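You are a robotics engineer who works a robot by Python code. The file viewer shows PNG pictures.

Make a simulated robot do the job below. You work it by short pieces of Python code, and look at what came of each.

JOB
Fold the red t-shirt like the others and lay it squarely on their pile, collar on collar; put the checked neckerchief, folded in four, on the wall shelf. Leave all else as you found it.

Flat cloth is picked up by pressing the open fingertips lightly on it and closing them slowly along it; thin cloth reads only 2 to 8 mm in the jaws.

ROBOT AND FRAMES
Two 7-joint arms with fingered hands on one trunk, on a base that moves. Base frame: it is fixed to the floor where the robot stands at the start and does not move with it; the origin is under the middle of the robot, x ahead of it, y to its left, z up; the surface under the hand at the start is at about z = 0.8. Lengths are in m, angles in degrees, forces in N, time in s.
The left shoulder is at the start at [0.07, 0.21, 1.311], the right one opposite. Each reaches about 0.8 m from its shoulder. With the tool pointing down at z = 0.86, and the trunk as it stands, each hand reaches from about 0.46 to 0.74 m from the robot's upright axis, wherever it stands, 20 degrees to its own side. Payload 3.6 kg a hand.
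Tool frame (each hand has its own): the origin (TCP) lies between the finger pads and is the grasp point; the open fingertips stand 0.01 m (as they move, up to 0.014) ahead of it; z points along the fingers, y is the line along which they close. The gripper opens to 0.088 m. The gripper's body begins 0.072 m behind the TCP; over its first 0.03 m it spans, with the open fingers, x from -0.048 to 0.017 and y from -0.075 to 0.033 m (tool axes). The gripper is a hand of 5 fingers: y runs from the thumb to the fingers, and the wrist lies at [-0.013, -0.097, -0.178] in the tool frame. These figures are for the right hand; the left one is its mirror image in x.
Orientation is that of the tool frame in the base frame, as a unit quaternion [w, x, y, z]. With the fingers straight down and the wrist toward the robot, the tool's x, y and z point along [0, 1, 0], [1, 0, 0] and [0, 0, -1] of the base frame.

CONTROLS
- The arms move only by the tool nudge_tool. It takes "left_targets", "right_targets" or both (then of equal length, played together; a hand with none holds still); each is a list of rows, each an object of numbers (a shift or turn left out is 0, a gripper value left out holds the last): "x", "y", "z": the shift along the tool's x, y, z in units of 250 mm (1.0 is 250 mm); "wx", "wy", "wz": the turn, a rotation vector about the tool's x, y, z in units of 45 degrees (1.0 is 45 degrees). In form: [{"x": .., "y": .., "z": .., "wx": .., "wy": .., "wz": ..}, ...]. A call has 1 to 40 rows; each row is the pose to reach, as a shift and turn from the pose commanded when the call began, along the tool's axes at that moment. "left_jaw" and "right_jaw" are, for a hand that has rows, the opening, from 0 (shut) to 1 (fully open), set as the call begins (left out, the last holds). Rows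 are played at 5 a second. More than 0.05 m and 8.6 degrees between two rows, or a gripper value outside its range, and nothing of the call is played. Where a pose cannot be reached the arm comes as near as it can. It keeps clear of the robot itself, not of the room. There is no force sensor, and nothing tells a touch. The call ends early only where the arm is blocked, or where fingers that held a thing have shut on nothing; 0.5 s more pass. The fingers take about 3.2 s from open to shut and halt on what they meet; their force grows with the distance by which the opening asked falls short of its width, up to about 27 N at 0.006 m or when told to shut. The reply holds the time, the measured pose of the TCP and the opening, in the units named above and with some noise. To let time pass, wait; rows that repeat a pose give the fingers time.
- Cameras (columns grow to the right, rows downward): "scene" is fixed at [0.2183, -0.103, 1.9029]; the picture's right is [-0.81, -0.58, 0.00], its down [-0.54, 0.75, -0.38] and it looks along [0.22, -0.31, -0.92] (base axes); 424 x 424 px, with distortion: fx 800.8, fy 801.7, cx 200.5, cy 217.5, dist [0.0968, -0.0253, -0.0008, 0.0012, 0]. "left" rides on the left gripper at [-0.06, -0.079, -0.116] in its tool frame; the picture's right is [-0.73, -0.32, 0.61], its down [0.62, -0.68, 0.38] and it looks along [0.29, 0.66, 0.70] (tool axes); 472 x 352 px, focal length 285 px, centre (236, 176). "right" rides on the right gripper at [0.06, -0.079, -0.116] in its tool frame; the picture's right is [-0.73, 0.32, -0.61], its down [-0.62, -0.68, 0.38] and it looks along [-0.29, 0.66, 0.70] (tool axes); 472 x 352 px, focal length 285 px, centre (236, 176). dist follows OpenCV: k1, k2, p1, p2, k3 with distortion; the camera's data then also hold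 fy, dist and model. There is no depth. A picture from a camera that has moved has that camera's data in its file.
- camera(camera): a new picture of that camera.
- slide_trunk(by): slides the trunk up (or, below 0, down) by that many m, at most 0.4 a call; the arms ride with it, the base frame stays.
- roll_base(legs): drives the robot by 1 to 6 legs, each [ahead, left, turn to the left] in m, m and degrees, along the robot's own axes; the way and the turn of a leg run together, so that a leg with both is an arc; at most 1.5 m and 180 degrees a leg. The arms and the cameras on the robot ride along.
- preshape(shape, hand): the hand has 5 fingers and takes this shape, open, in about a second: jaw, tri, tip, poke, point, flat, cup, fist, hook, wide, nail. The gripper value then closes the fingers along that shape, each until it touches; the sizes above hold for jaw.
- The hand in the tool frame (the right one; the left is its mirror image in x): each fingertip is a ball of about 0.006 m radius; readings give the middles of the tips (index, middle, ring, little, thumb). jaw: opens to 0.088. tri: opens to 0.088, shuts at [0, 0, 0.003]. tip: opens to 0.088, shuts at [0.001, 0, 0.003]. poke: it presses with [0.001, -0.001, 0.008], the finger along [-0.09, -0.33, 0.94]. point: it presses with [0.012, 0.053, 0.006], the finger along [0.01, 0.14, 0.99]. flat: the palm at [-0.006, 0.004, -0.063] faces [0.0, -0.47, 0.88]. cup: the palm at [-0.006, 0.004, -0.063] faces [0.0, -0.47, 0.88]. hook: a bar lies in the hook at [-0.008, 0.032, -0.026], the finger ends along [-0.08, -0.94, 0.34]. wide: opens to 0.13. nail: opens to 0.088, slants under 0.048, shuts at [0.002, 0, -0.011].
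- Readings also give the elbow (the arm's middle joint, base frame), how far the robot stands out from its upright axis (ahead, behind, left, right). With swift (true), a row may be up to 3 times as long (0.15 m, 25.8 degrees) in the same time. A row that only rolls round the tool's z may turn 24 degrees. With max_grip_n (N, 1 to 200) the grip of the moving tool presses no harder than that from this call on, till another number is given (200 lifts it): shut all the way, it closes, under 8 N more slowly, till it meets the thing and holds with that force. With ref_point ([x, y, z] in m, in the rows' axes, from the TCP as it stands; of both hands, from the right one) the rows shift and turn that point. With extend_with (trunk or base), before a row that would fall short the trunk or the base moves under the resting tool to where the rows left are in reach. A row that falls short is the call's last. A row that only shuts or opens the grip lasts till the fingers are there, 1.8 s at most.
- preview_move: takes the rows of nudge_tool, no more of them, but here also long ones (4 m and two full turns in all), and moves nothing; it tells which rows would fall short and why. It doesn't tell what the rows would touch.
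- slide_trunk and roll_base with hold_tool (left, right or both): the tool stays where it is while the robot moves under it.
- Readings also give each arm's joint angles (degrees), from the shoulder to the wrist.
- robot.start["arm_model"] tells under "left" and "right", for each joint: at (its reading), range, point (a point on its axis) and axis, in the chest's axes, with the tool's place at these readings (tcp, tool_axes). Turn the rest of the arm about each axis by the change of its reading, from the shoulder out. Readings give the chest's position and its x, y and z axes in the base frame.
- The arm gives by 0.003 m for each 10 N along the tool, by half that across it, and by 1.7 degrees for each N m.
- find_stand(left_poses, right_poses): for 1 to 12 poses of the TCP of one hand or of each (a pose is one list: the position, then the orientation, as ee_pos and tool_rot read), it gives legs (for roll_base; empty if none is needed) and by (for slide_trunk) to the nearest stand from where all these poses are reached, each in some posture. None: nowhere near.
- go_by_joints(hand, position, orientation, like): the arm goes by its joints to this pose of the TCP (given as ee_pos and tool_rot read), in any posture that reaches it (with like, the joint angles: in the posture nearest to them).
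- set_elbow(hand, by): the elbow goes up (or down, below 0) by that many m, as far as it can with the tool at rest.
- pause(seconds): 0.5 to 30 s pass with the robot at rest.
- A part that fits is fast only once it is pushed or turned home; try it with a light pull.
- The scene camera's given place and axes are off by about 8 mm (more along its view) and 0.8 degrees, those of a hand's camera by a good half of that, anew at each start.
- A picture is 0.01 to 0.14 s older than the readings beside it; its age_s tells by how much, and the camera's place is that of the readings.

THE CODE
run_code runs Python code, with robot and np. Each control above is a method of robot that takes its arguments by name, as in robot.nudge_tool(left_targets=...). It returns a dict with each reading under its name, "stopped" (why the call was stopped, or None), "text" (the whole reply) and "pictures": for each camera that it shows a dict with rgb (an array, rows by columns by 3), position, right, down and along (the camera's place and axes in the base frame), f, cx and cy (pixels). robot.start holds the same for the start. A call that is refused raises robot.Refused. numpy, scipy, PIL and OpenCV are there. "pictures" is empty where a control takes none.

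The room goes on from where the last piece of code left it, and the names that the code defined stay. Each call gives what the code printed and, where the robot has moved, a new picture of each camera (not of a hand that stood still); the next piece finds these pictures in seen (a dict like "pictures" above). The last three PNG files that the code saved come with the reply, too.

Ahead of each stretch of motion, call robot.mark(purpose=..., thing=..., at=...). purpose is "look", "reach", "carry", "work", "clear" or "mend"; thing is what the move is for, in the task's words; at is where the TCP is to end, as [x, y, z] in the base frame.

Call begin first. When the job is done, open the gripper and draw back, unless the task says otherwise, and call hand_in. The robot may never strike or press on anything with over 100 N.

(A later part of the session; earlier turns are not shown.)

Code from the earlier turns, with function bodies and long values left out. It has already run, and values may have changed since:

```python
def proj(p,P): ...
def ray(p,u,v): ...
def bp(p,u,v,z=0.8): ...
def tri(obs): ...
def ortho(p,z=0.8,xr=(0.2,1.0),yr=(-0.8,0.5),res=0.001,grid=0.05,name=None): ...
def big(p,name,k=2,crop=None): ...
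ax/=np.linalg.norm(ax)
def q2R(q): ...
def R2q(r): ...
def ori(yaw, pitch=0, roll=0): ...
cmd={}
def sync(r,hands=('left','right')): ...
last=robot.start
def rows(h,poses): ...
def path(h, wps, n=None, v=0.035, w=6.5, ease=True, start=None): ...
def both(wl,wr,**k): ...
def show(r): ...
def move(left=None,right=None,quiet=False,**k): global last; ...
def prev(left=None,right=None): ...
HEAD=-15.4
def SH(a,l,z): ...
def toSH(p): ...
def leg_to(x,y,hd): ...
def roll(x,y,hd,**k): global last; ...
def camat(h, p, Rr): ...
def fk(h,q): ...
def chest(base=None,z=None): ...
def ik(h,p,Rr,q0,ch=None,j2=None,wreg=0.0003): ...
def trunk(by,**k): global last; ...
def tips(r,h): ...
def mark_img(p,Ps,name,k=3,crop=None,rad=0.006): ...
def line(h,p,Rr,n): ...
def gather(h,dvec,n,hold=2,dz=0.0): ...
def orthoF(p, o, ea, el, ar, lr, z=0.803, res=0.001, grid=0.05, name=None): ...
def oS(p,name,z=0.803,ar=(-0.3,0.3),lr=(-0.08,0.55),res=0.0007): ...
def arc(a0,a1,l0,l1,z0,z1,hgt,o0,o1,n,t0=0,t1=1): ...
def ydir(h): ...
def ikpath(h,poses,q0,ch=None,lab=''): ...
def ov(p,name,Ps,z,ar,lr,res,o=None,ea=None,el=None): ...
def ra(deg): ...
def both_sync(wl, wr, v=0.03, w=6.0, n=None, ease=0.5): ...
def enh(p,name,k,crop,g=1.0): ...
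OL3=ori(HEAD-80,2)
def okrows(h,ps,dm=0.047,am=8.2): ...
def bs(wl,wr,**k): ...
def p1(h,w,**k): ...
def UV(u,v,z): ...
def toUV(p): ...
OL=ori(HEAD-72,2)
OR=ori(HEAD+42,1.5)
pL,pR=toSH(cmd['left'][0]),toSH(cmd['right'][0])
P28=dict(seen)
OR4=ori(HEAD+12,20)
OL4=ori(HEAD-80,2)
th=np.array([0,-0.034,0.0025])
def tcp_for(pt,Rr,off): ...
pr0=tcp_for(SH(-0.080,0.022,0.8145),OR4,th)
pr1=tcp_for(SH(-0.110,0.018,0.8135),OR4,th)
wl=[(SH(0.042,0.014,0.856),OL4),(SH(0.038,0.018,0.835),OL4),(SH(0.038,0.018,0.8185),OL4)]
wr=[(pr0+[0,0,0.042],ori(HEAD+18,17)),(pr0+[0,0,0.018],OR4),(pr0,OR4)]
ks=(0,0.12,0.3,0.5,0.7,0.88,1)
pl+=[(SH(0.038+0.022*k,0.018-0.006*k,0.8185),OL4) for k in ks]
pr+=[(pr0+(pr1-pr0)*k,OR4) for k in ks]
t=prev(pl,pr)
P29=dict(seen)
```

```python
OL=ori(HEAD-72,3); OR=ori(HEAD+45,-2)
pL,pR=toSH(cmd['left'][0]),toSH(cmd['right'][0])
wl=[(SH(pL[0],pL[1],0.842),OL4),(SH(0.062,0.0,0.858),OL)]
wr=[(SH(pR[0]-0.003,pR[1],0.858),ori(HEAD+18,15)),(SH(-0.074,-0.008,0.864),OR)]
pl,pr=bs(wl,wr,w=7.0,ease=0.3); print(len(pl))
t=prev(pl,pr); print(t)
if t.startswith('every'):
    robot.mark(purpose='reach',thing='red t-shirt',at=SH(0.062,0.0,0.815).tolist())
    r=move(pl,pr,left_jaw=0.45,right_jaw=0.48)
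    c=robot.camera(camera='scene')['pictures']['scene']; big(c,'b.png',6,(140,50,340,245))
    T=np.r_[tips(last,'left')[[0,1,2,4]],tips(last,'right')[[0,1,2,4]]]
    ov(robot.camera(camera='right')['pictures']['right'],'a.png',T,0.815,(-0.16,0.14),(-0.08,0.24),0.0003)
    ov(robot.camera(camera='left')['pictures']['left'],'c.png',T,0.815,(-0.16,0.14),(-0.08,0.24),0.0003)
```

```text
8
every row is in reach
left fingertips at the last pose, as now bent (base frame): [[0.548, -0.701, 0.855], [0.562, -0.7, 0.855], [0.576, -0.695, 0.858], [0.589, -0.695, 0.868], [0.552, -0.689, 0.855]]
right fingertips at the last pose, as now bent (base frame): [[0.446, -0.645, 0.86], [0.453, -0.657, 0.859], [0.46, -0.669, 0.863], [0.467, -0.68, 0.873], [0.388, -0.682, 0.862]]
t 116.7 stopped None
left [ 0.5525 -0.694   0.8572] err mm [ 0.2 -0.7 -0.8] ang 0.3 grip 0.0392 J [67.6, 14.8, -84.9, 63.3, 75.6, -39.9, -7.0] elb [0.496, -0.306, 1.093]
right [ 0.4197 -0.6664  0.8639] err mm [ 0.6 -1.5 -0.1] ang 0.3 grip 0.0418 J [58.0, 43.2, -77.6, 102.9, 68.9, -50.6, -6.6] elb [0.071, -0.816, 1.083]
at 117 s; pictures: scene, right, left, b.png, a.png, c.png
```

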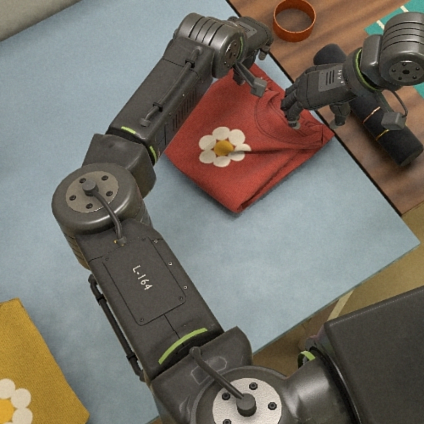

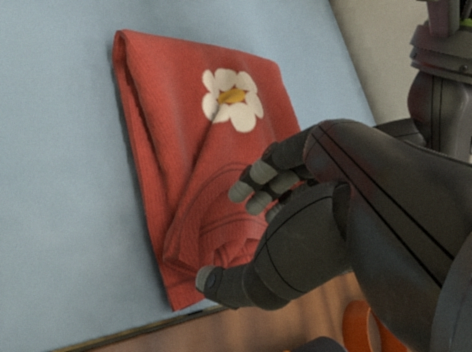

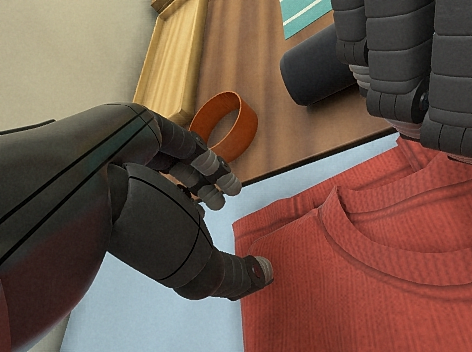

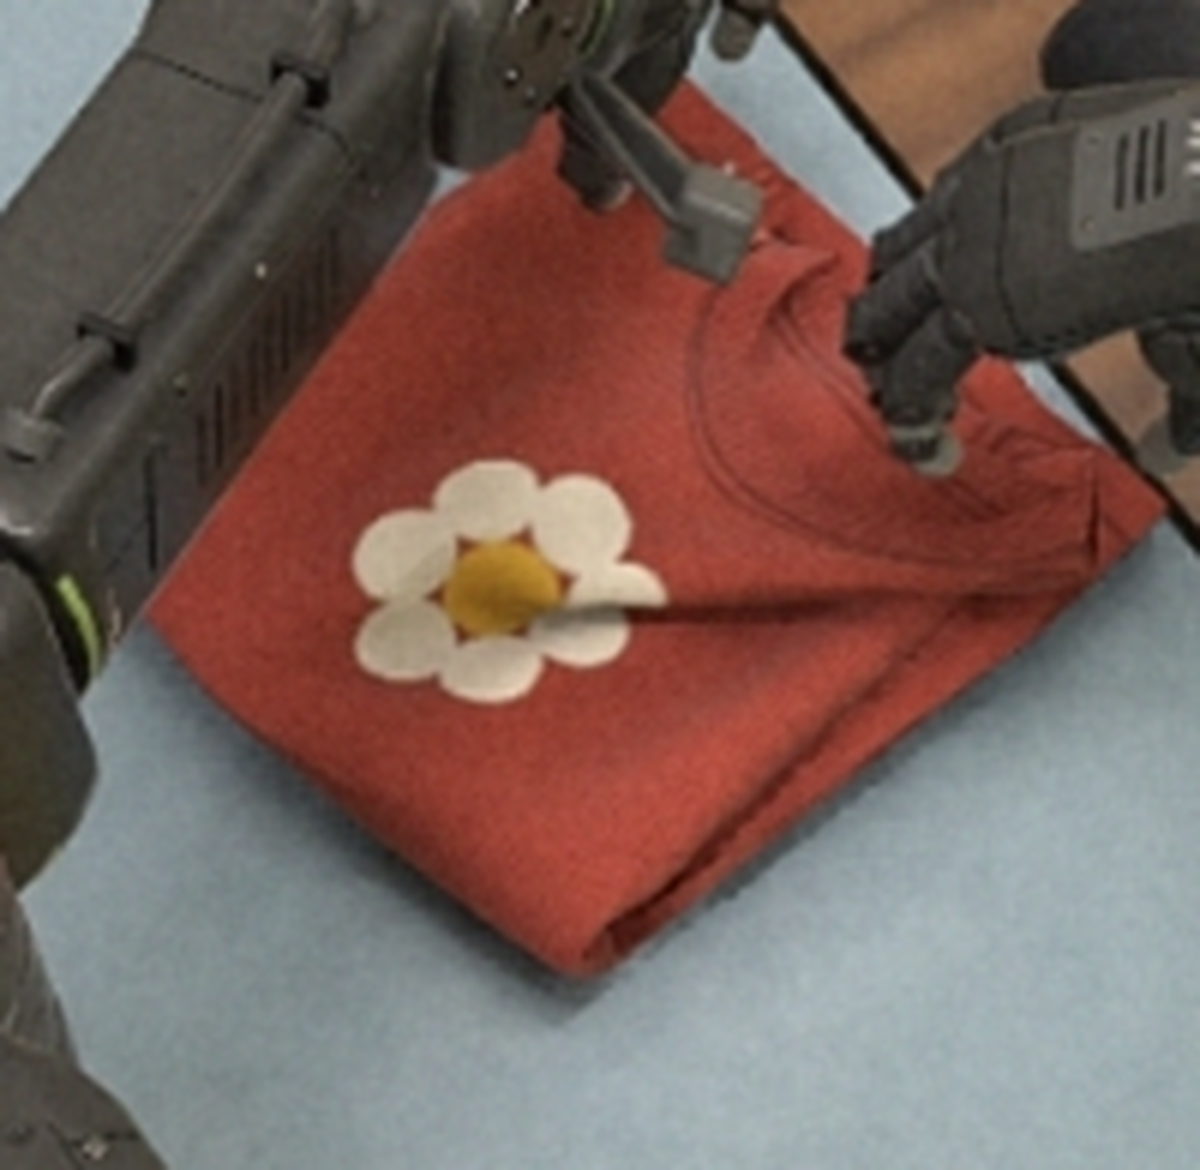

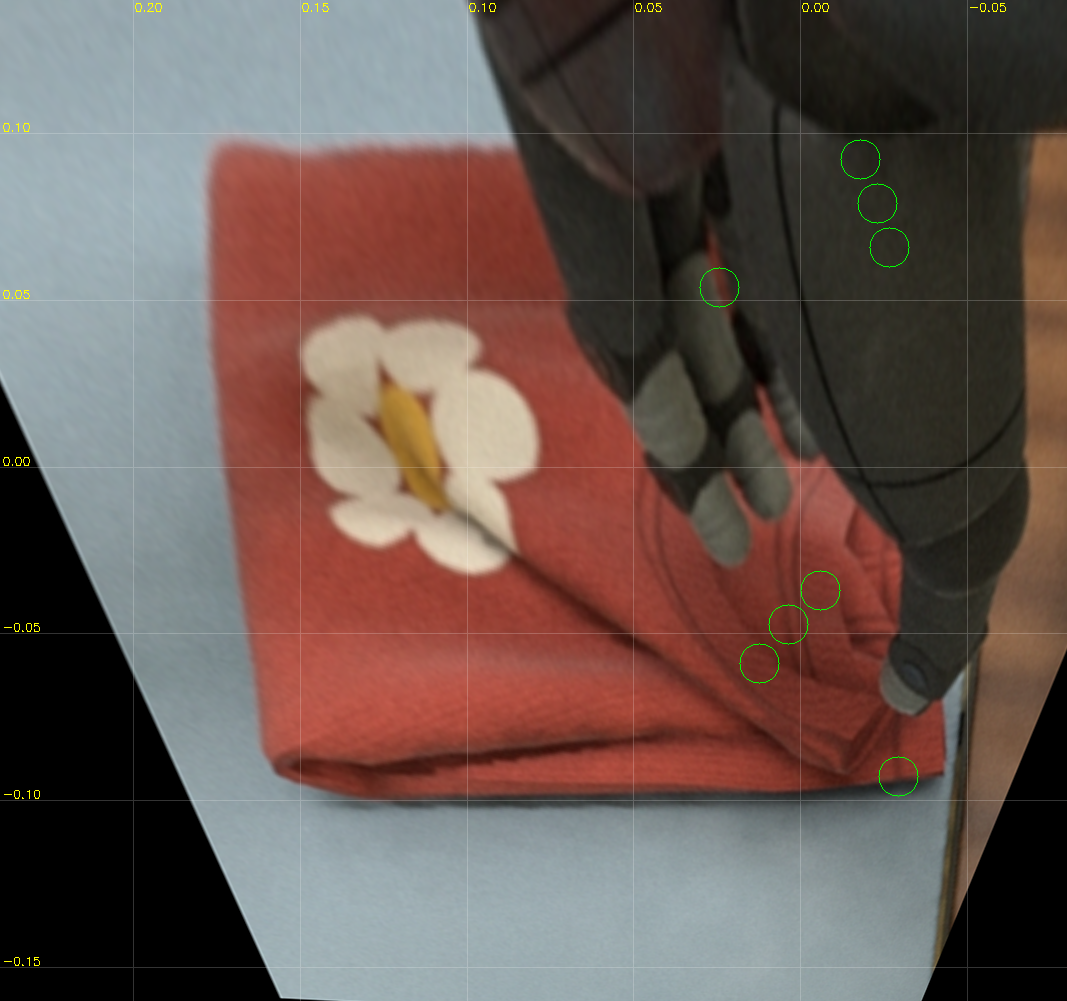

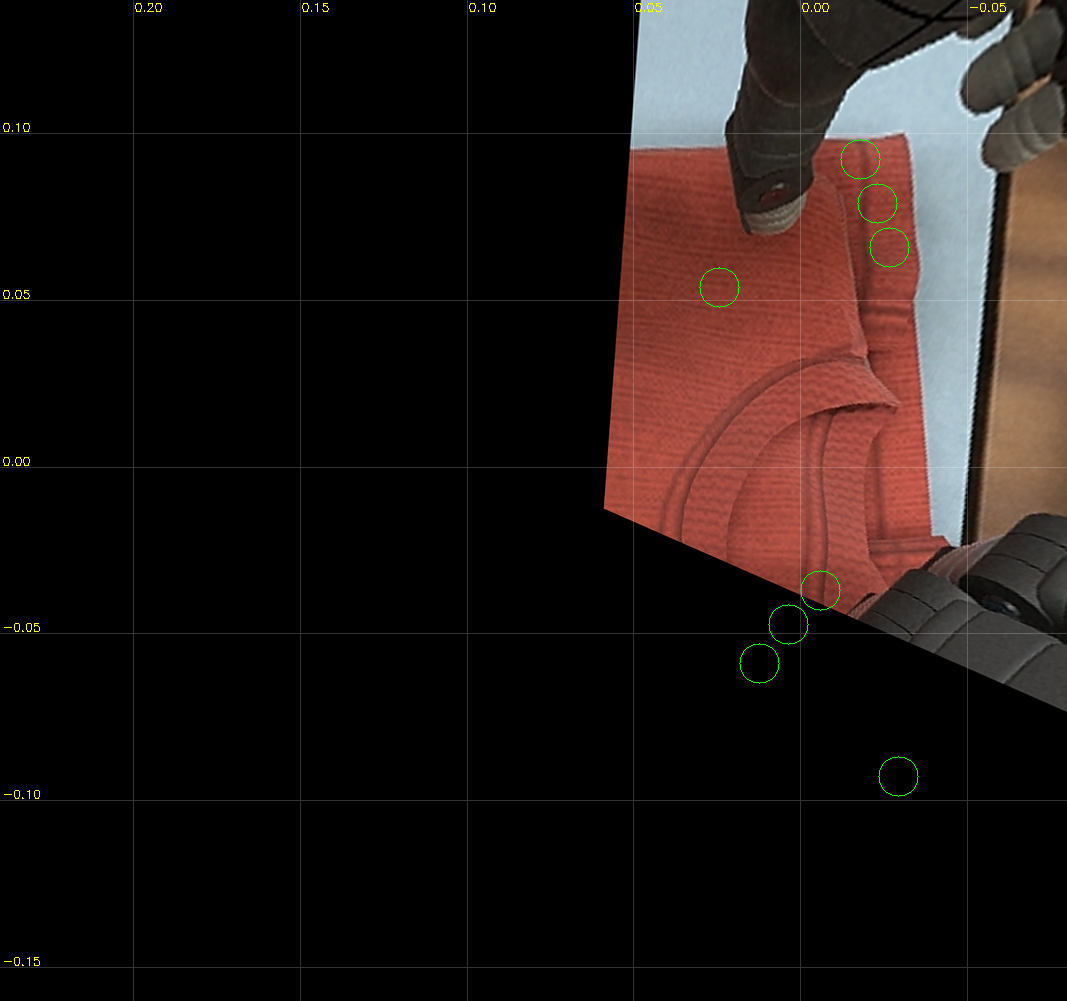

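```python
P30=dict(seen)
OL=ori(HEAD-72,-1); OR=ori(HEAD+45,4)
gl=(0.067,0.001); gr=(-0.067,-0.009)
zs=(0.846,0.832,0.821,0.815,0.812)
r=move([(SH(*gl,z),OL) for z in zs],[(SH(*gr,z+0.0005),OR) for z in zs])
print([toSH(t).round(3).tolist() for t in tips(last,'left')],[toSH(t).round(3).tolist() for t in tips(last,'right')])
r=move(gather('left',-ydir('left')*0.012,5,4),gather('right',ydir('right')*0.019,6,3),left_jaw=0,right_jaw=0)
print([toSH(t).round(3).tolist() for t in tips(last,'left')],[toSH(t).round(3).tolist() for t in tips(last,'right')])
c=robot.camera(camera='scene')['pictures']['scene']; oS(c,'c.png',z=0.82,ar=(-0.16,0.14),lr=(-0.08,0.24),res=0.0003);
```

```text
t 118.3 stopped None
left [ 0.5575 -0.6954  0.8149] err mm [ 0.1 -1.7  2.9] ang 0.2 grip 0.04 J [64.7, 8.1, -84.3, 49.9, 78.9, -40.4, -16.1] elb [0.474, -0.334, 1.0781]
right [ 0.4255 -0.6683  0.8152] err mm [-0.1 -0.6  2.7] ang 0.3 grip 0.042 J [51.1, 42.3, -77.5, 96.0, 70.5, -38.5, -15.5] elb [0.061, -0.805, 1.057]
[[0.071, -0.027, 0.812], [0.084, -0.023, 0.81], [0.097, -0.018, 0.813], [0.11, -0.016, 0.824], [0.061, 0.024, 0.813]] [[-0.051, 0.013, 0.814], [-0.042, 0.003, 0.815], [-0.031, -0.007, 0.818], [-0.022, -0.014, 0.827], [-0.087, -0.03, 0.812]]
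t 120.7 stopped None
left [ 0.557  -0.6829  0.8155] err mm [ 0.1 -1.2  3.5] ang 0.1 grip 0.0 J [64.4, 11.3, -84.8, 54.8, 77.2, -40.3, -13.4] elb [0.482, -0.319, 1.077]
right [ 0.4418 -0.6588  0.8167] err mm [-0.3 -0.5  4.2] ang 0.3 grip 0.0 J [52.0, 39.0, -77.4, 93.5, 69.7, -39.5, -14.5] elb [0.078, -0.799, 1.054]
[[0.059, 0.006, 0.811], [0.073, 0.012, 0.812], [0.087, 0.019, 0.814], [0.099, 0.021, 0.826], [0.061, 0.024, 0.814]] [[-0.055, 0.01, 0.813], [-0.045, 0.001, 0.813], [-0.038, -0.013, 0.816], [-0.029, -0.021, 0.826], [-0.06, -0.002, 0.812]]
at 121 s; pictures: scene, right, left, c.png
```

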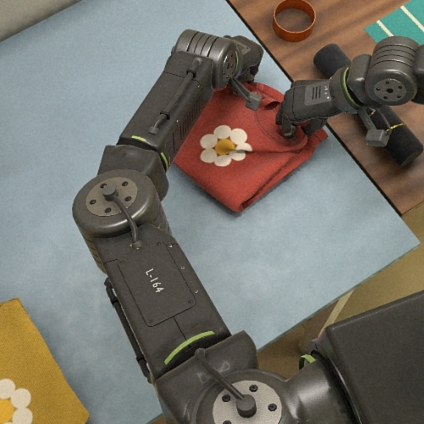

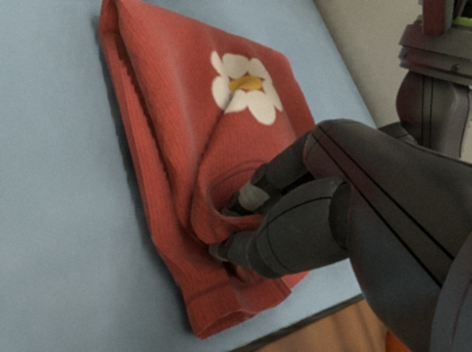

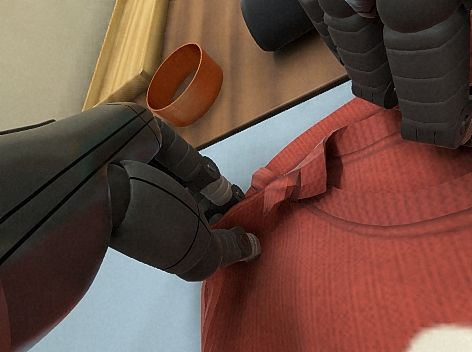

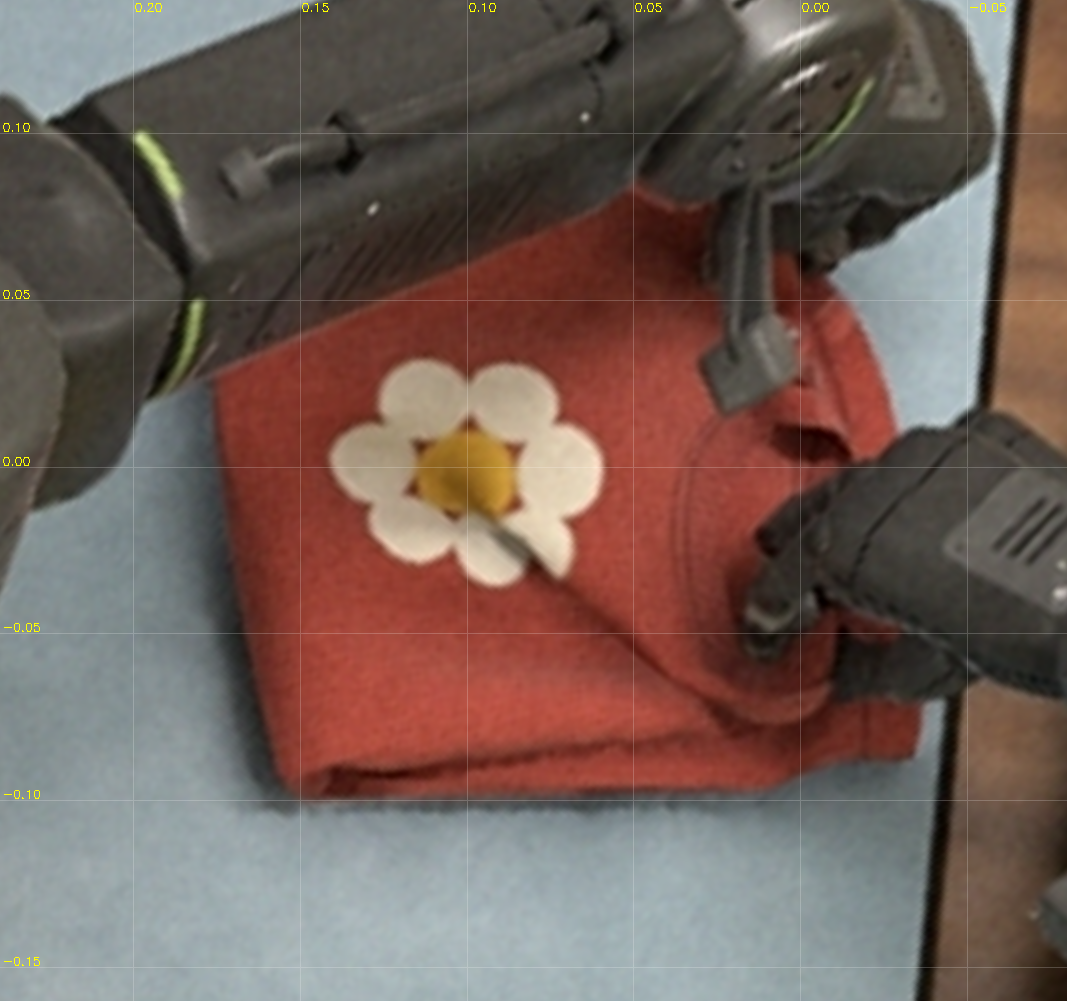

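```python
P31=dict(seen)
robot.mark(purpose='carry',thing='red t-shirt',at=UV(0.61,0.17,0.865).tolist())
pL,pR=cmd['left'][0],cmd['right'][0]
pl,pr=bs([(pL+[0,0,0.045]+ax*0.006,OL)],[(pR+[0,0,0.045]+ax*0.006,OR)],n=5,ease=0.5)
r=move(pl,pr)
enh(robot.camera(camera='right')['pictures']['right'],'a.png',3.5,(50,0,350,352))
big(robot.camera(camera='scene')['pictures']['scene'],'b.png',6,(140,50,340,245))
```

```text
t 122.5 stopped None
left [ 0.5588 -0.677   0.8567] err mm [ 0.3 -1.1 -0.3] ang 0.1 grip 0.0 J [69.0, 16.0, -86.1, 64.3, 76.4, -43.5, -6.8] elb [0.501, -0.301, 1.099]
right [ 0.4435 -0.6535  0.8573] err mm [-0.2 -1.  -0.2] ang 0.5 grip 0.0 J [55.0, 40.5, -75.8, 99.6, 68.6, -44.7, -9.1] elb [0.078, -0.807, 1.068]
at 123 s; pictures: scene, right, left, a.png, b.png
```

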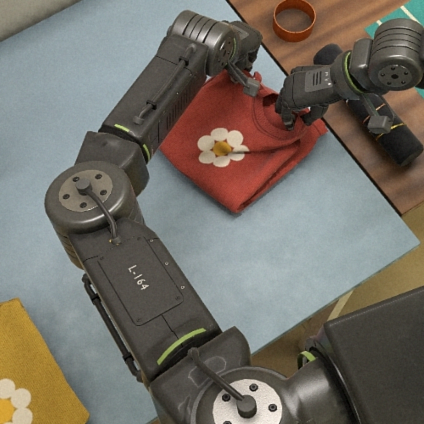

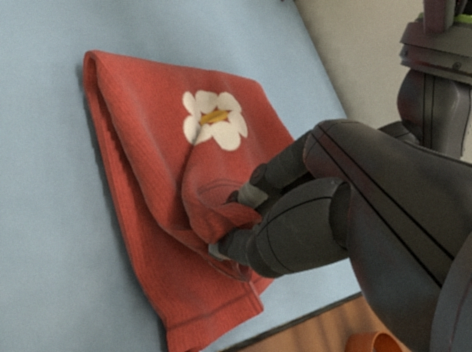

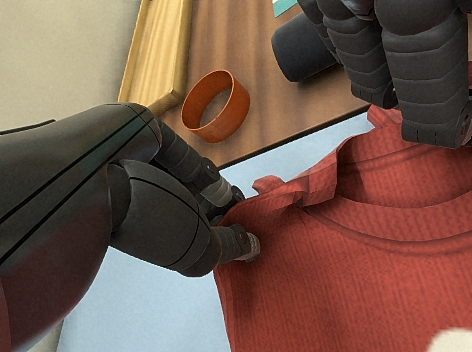

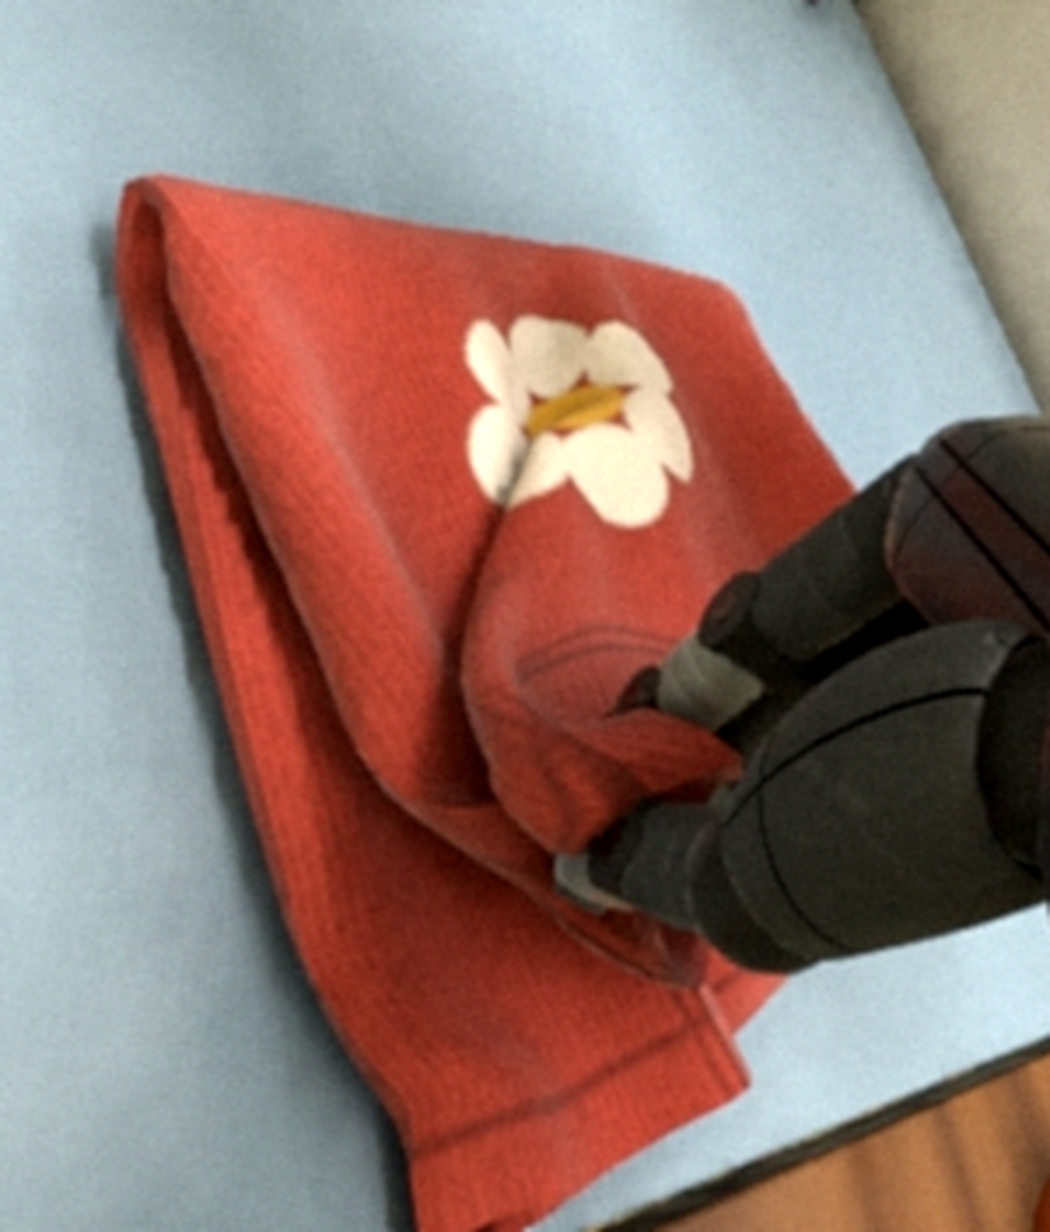

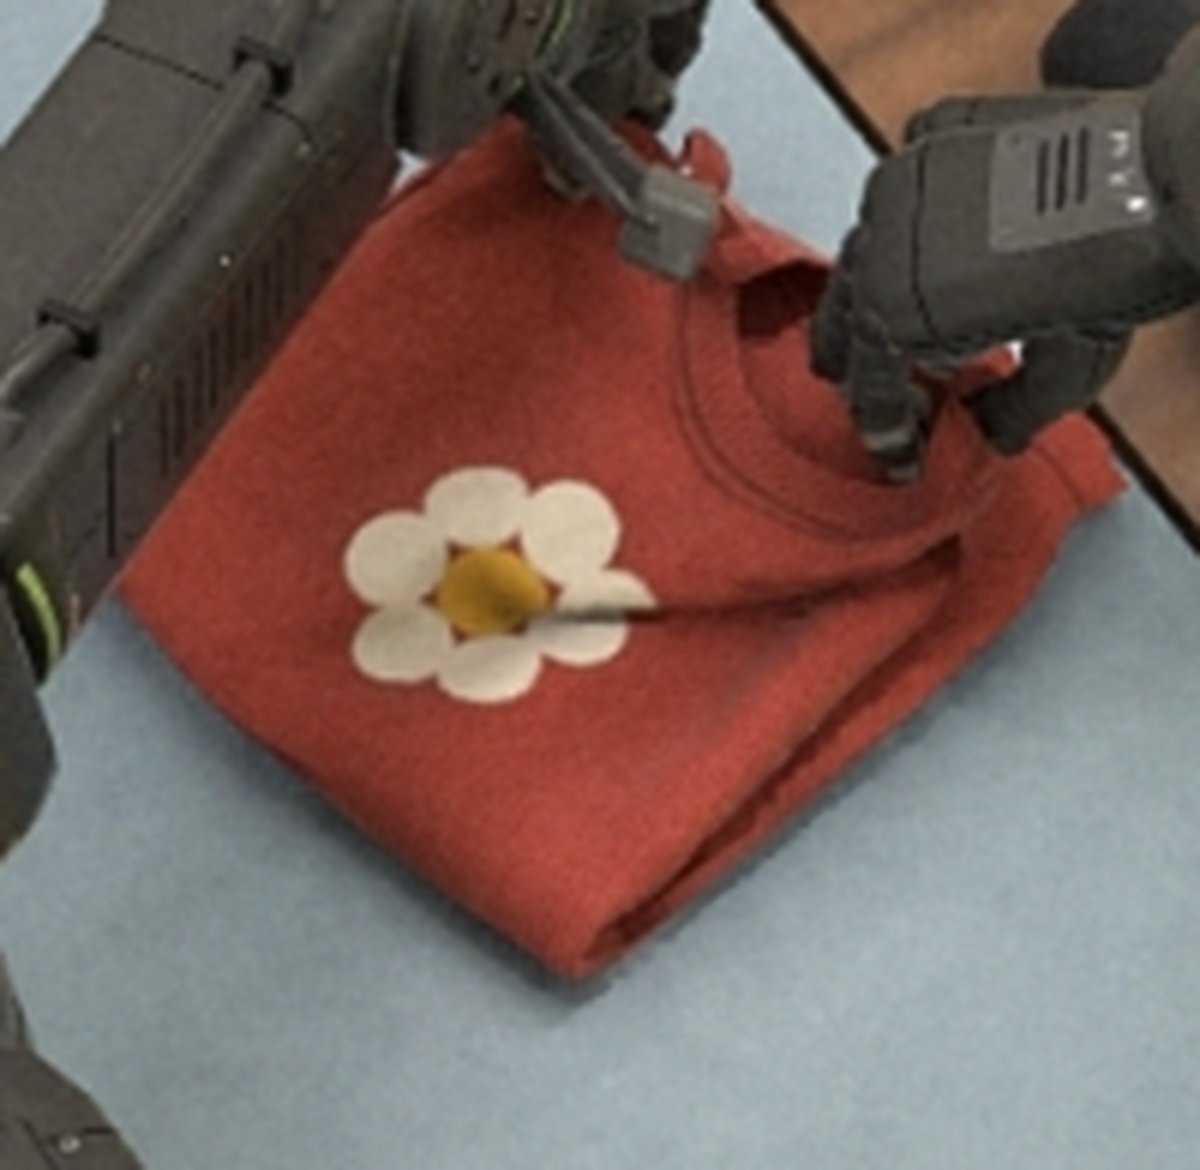

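```python
P32=dict(seen)
robot.mark(purpose='mend',thing='red t-shirt',at=SH(-0.07,0.0,0.815).tolist())
OR5=ori(HEAD+45,8)
pl,pr=bs([(SH(0.063,0.014,0.838),OL),(SH(0.063,0.012,0.818),OL)],[(SH(-0.064,0.004,0.845),OR),(SH(-0.070,0.0,0.826),OR5)],n=5,ease=0.5)
r=move(pl,pr,quiet=True)
r=move(None,[(SH(-0.070-0.002*k,0.0-0.002*k,0.826+0.012*k*k),OR5) for k in np.linspace(0.15,1,7)],right_jaw=0.48)
T=tips(last,'right')[[0,1,2,4]]
p=robot.camera(camera='right')['pictures']['right']
enh(p,'a.png',3.5,(50,0,350,352)); ov(p,'c.png',T,0.812,(-0.16,0.14),(-0.08,0.24),0.0003)
big(robot.camera(camera='scene')['pictures']['scene'],'b.png',6,(140,50,340,245))
```

```text
t 126.9 stopped None
left [ 0.557  -0.6831  0.8184] err mm [ 0.5 -1.1  0.4] ang 0.1 grip 0.0 J [65.2, 12.1, -85.7, 56.6, 77.1, -40.3, -11.9] elb [0.486, -0.316, 1.08]
right [ 0.4225 -0.6612  0.8381] err mm [-0.1 -1.6  0.1] ang 0.3 grip 0.0424 J [51.3, 45.3, -76.7, 101.4, 70.4, -36.4, -13.5] elb [0.048, -0.812, 1.064]
at 127 s; pictures: scene, right, left, a.png, c.png, b.png
```

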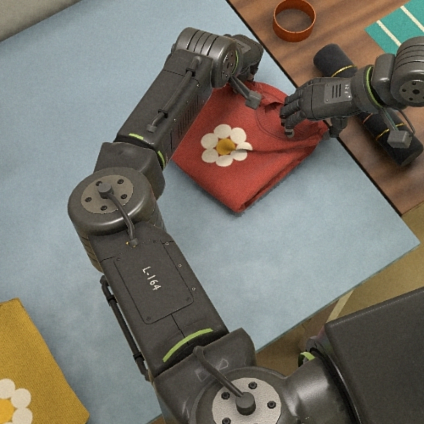

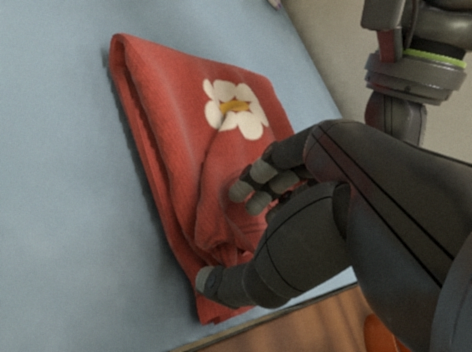

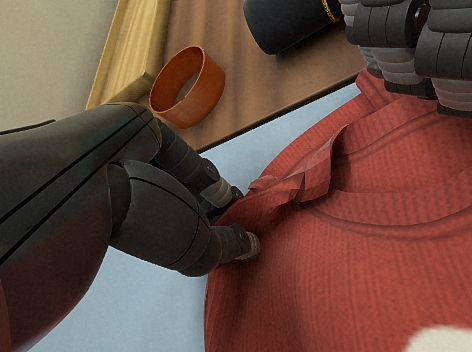

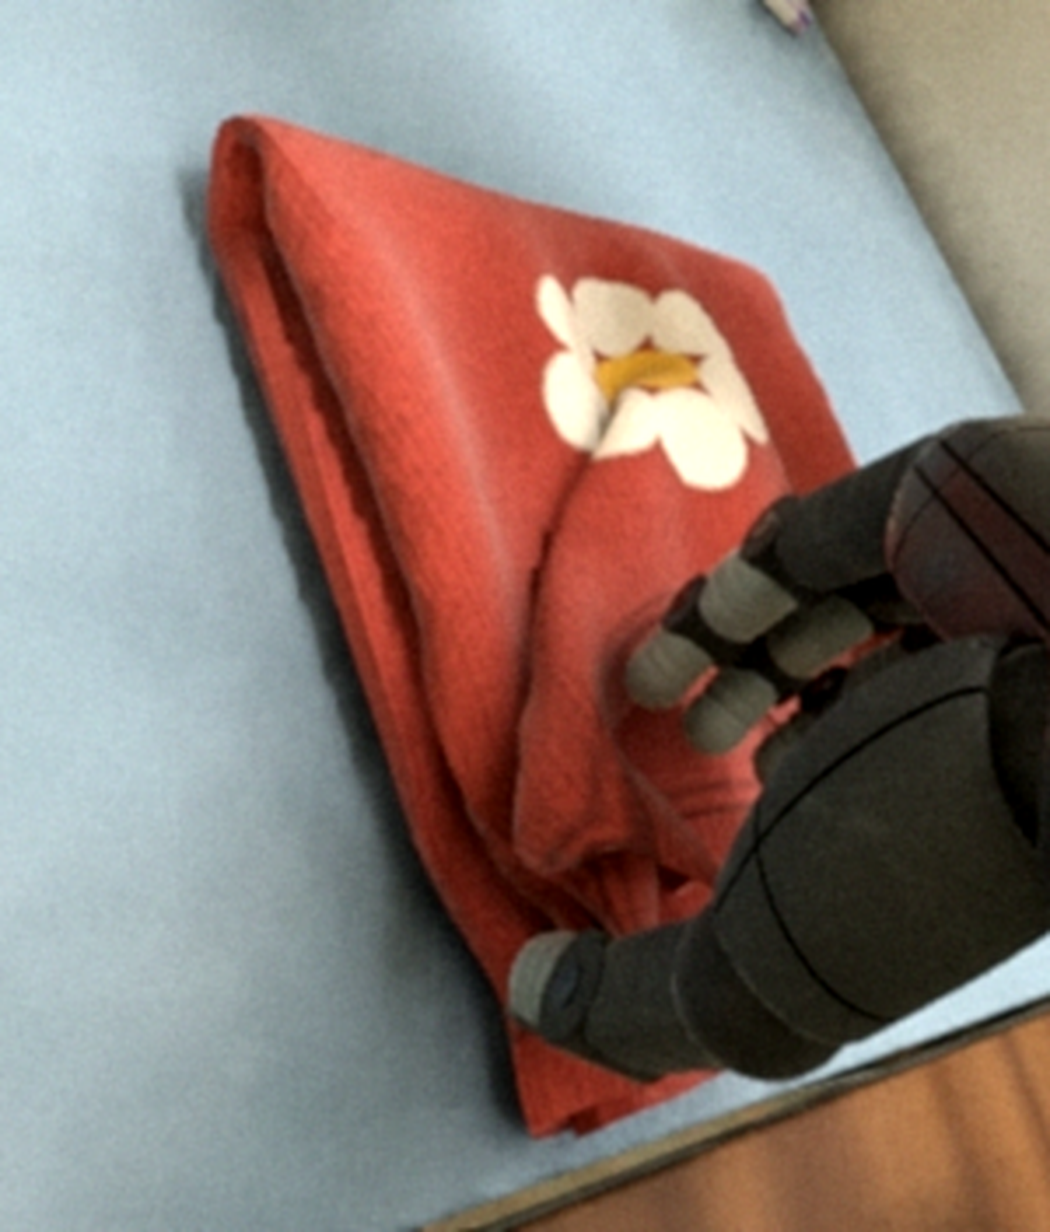

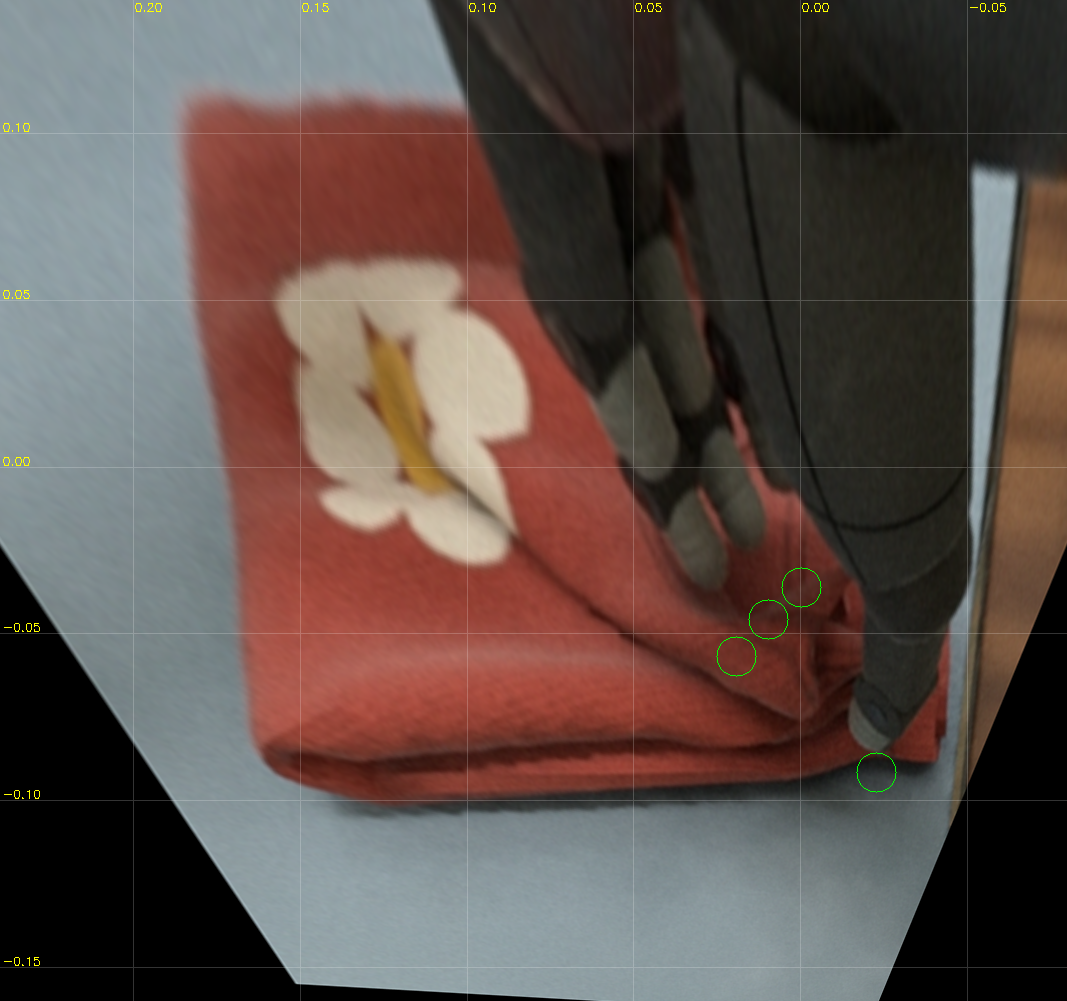

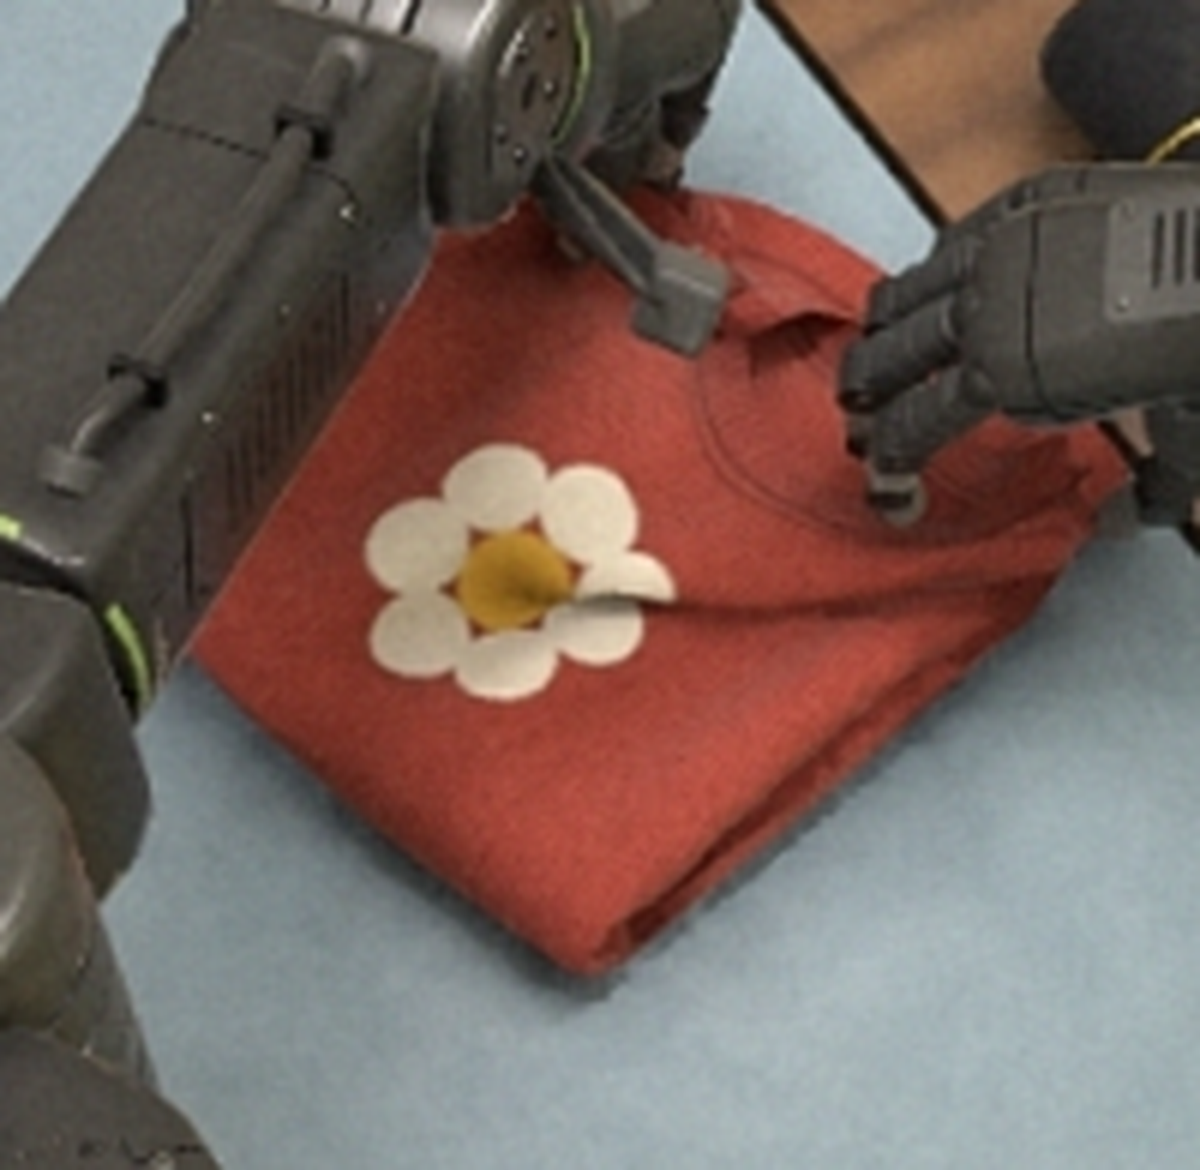

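```python
P33=dict(seen)
def pinch_poses(yaw,fin,zth,y0,y1,p0,p1_,n,hold=3):
    # fingers stay over 'fin' (x,y); the thumb tip's middle stays at height zth
    out=[]
    for k in list(np.linspace(0,1,n+1))+[1]*hold:
        Rr=ori(yaw,p0+(p1_-p0)*k); yf=y0[0]+(y1[0]-y0[0])*k; yt=y0[1]+(y1[1]-y0[1])*k
        f=Rr.apply([0,yf,0.0035]); t=Rr.apply([0,yt,0.0025])
        out.append((np.array([fin[0]-f[0],fin[1]-f[1],zth-t[2]]),Rr))
    return out
fin=SH(-0.042,0.009,0)
pp=pinch_poses(HEAD+45,fin,0.8068,(0.027,-0.027),(0.004,-0.009),12,18,7)
print(toSH(pp[0][0]),toSH(pp[-1][0]),toSH(pp[0][0]+pp[0][1].apply([0,-0.027,0.0025])))
r=move(None,p1('right',[(pp[0][0]+[0,0,0.016],pp[0][1]),pp[0]],n=4))
print([toSH(t).round(3).tolist() for t in tips(last,'right')])
enh(robot.camera(camera='right')['pictures']['right'],'c.png',3,(50,0,350,352))
r=move(None,pp[1:],right_jaw=0)
print([toSH(t).round(3).tolist() for t in tips(last,'right')])
enh(robot.camera(camera='right')['pictures']['right'],'a.png',3,(50,0,350,352))
big(robot.camera(camera='scene')['pictures']['scene'],'b.png',6,(140,50,340,245))
```

```text
[-0.06118267 -0.01019579  0.81485898] [-0.04545359  0.00554405  0.81195879] [-0.07948355 -0.02850919  0.8068    ]
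t 128.5 stopped None
left [ 0.5569 -0.6828  0.8187] err mm [ 0.4 -0.8  0.7] ang 0.2 grip 0.0 J [65.2, 12.1, -85.7, 56.5, 77.1, -40.3, -12.0] elb [0.486, -0.316, 1.08]
right [ 0.4305 -0.6722  0.817 ] err mm [-0.4 -1.8  2.1] ang 0.4 grip 0.0422 J [48.5, 44.5, -76.4, 95.6, 77.6, -29.8, -24.4] elb [0.046, -0.806, 1.053]
[[-0.046, 0.011, 0.82], [-0.035, 0.001, 0.819], [-0.026, -0.009, 0.822], [-0.016, -0.018, 0.833], [-0.081, -0.031, 0.809]]
t 131.1 stopped None
left [ 0.5565 -0.6829  0.8187] err mm [ 0.  -0.9  0.7] ang 0.2 grip 0.0 J [65.2, 12.0, -85.6, 56.3, 77.3, -40.3, -12.2] elb [0.485, -0.317, 1.079]
right [ 0.4502 -0.6612  0.8155] err mm [-0.  -1.8  3.5] ang 0.2 grip 0.0 J [46.1, 41.9, -74.6, 92.0, 84.5, -24.5, -32.9] elb [0.052, -0.797, 1.04]
[[-0.045, 0.012, 0.813], [-0.034, 0.001, 0.812], [-0.028, -0.013, 0.814], [-0.021, -0.024, 0.825], [-0.052, -0.003, 0.809]]
at 131 s; pictures: scene, right, c.png, a.png, b.png
```

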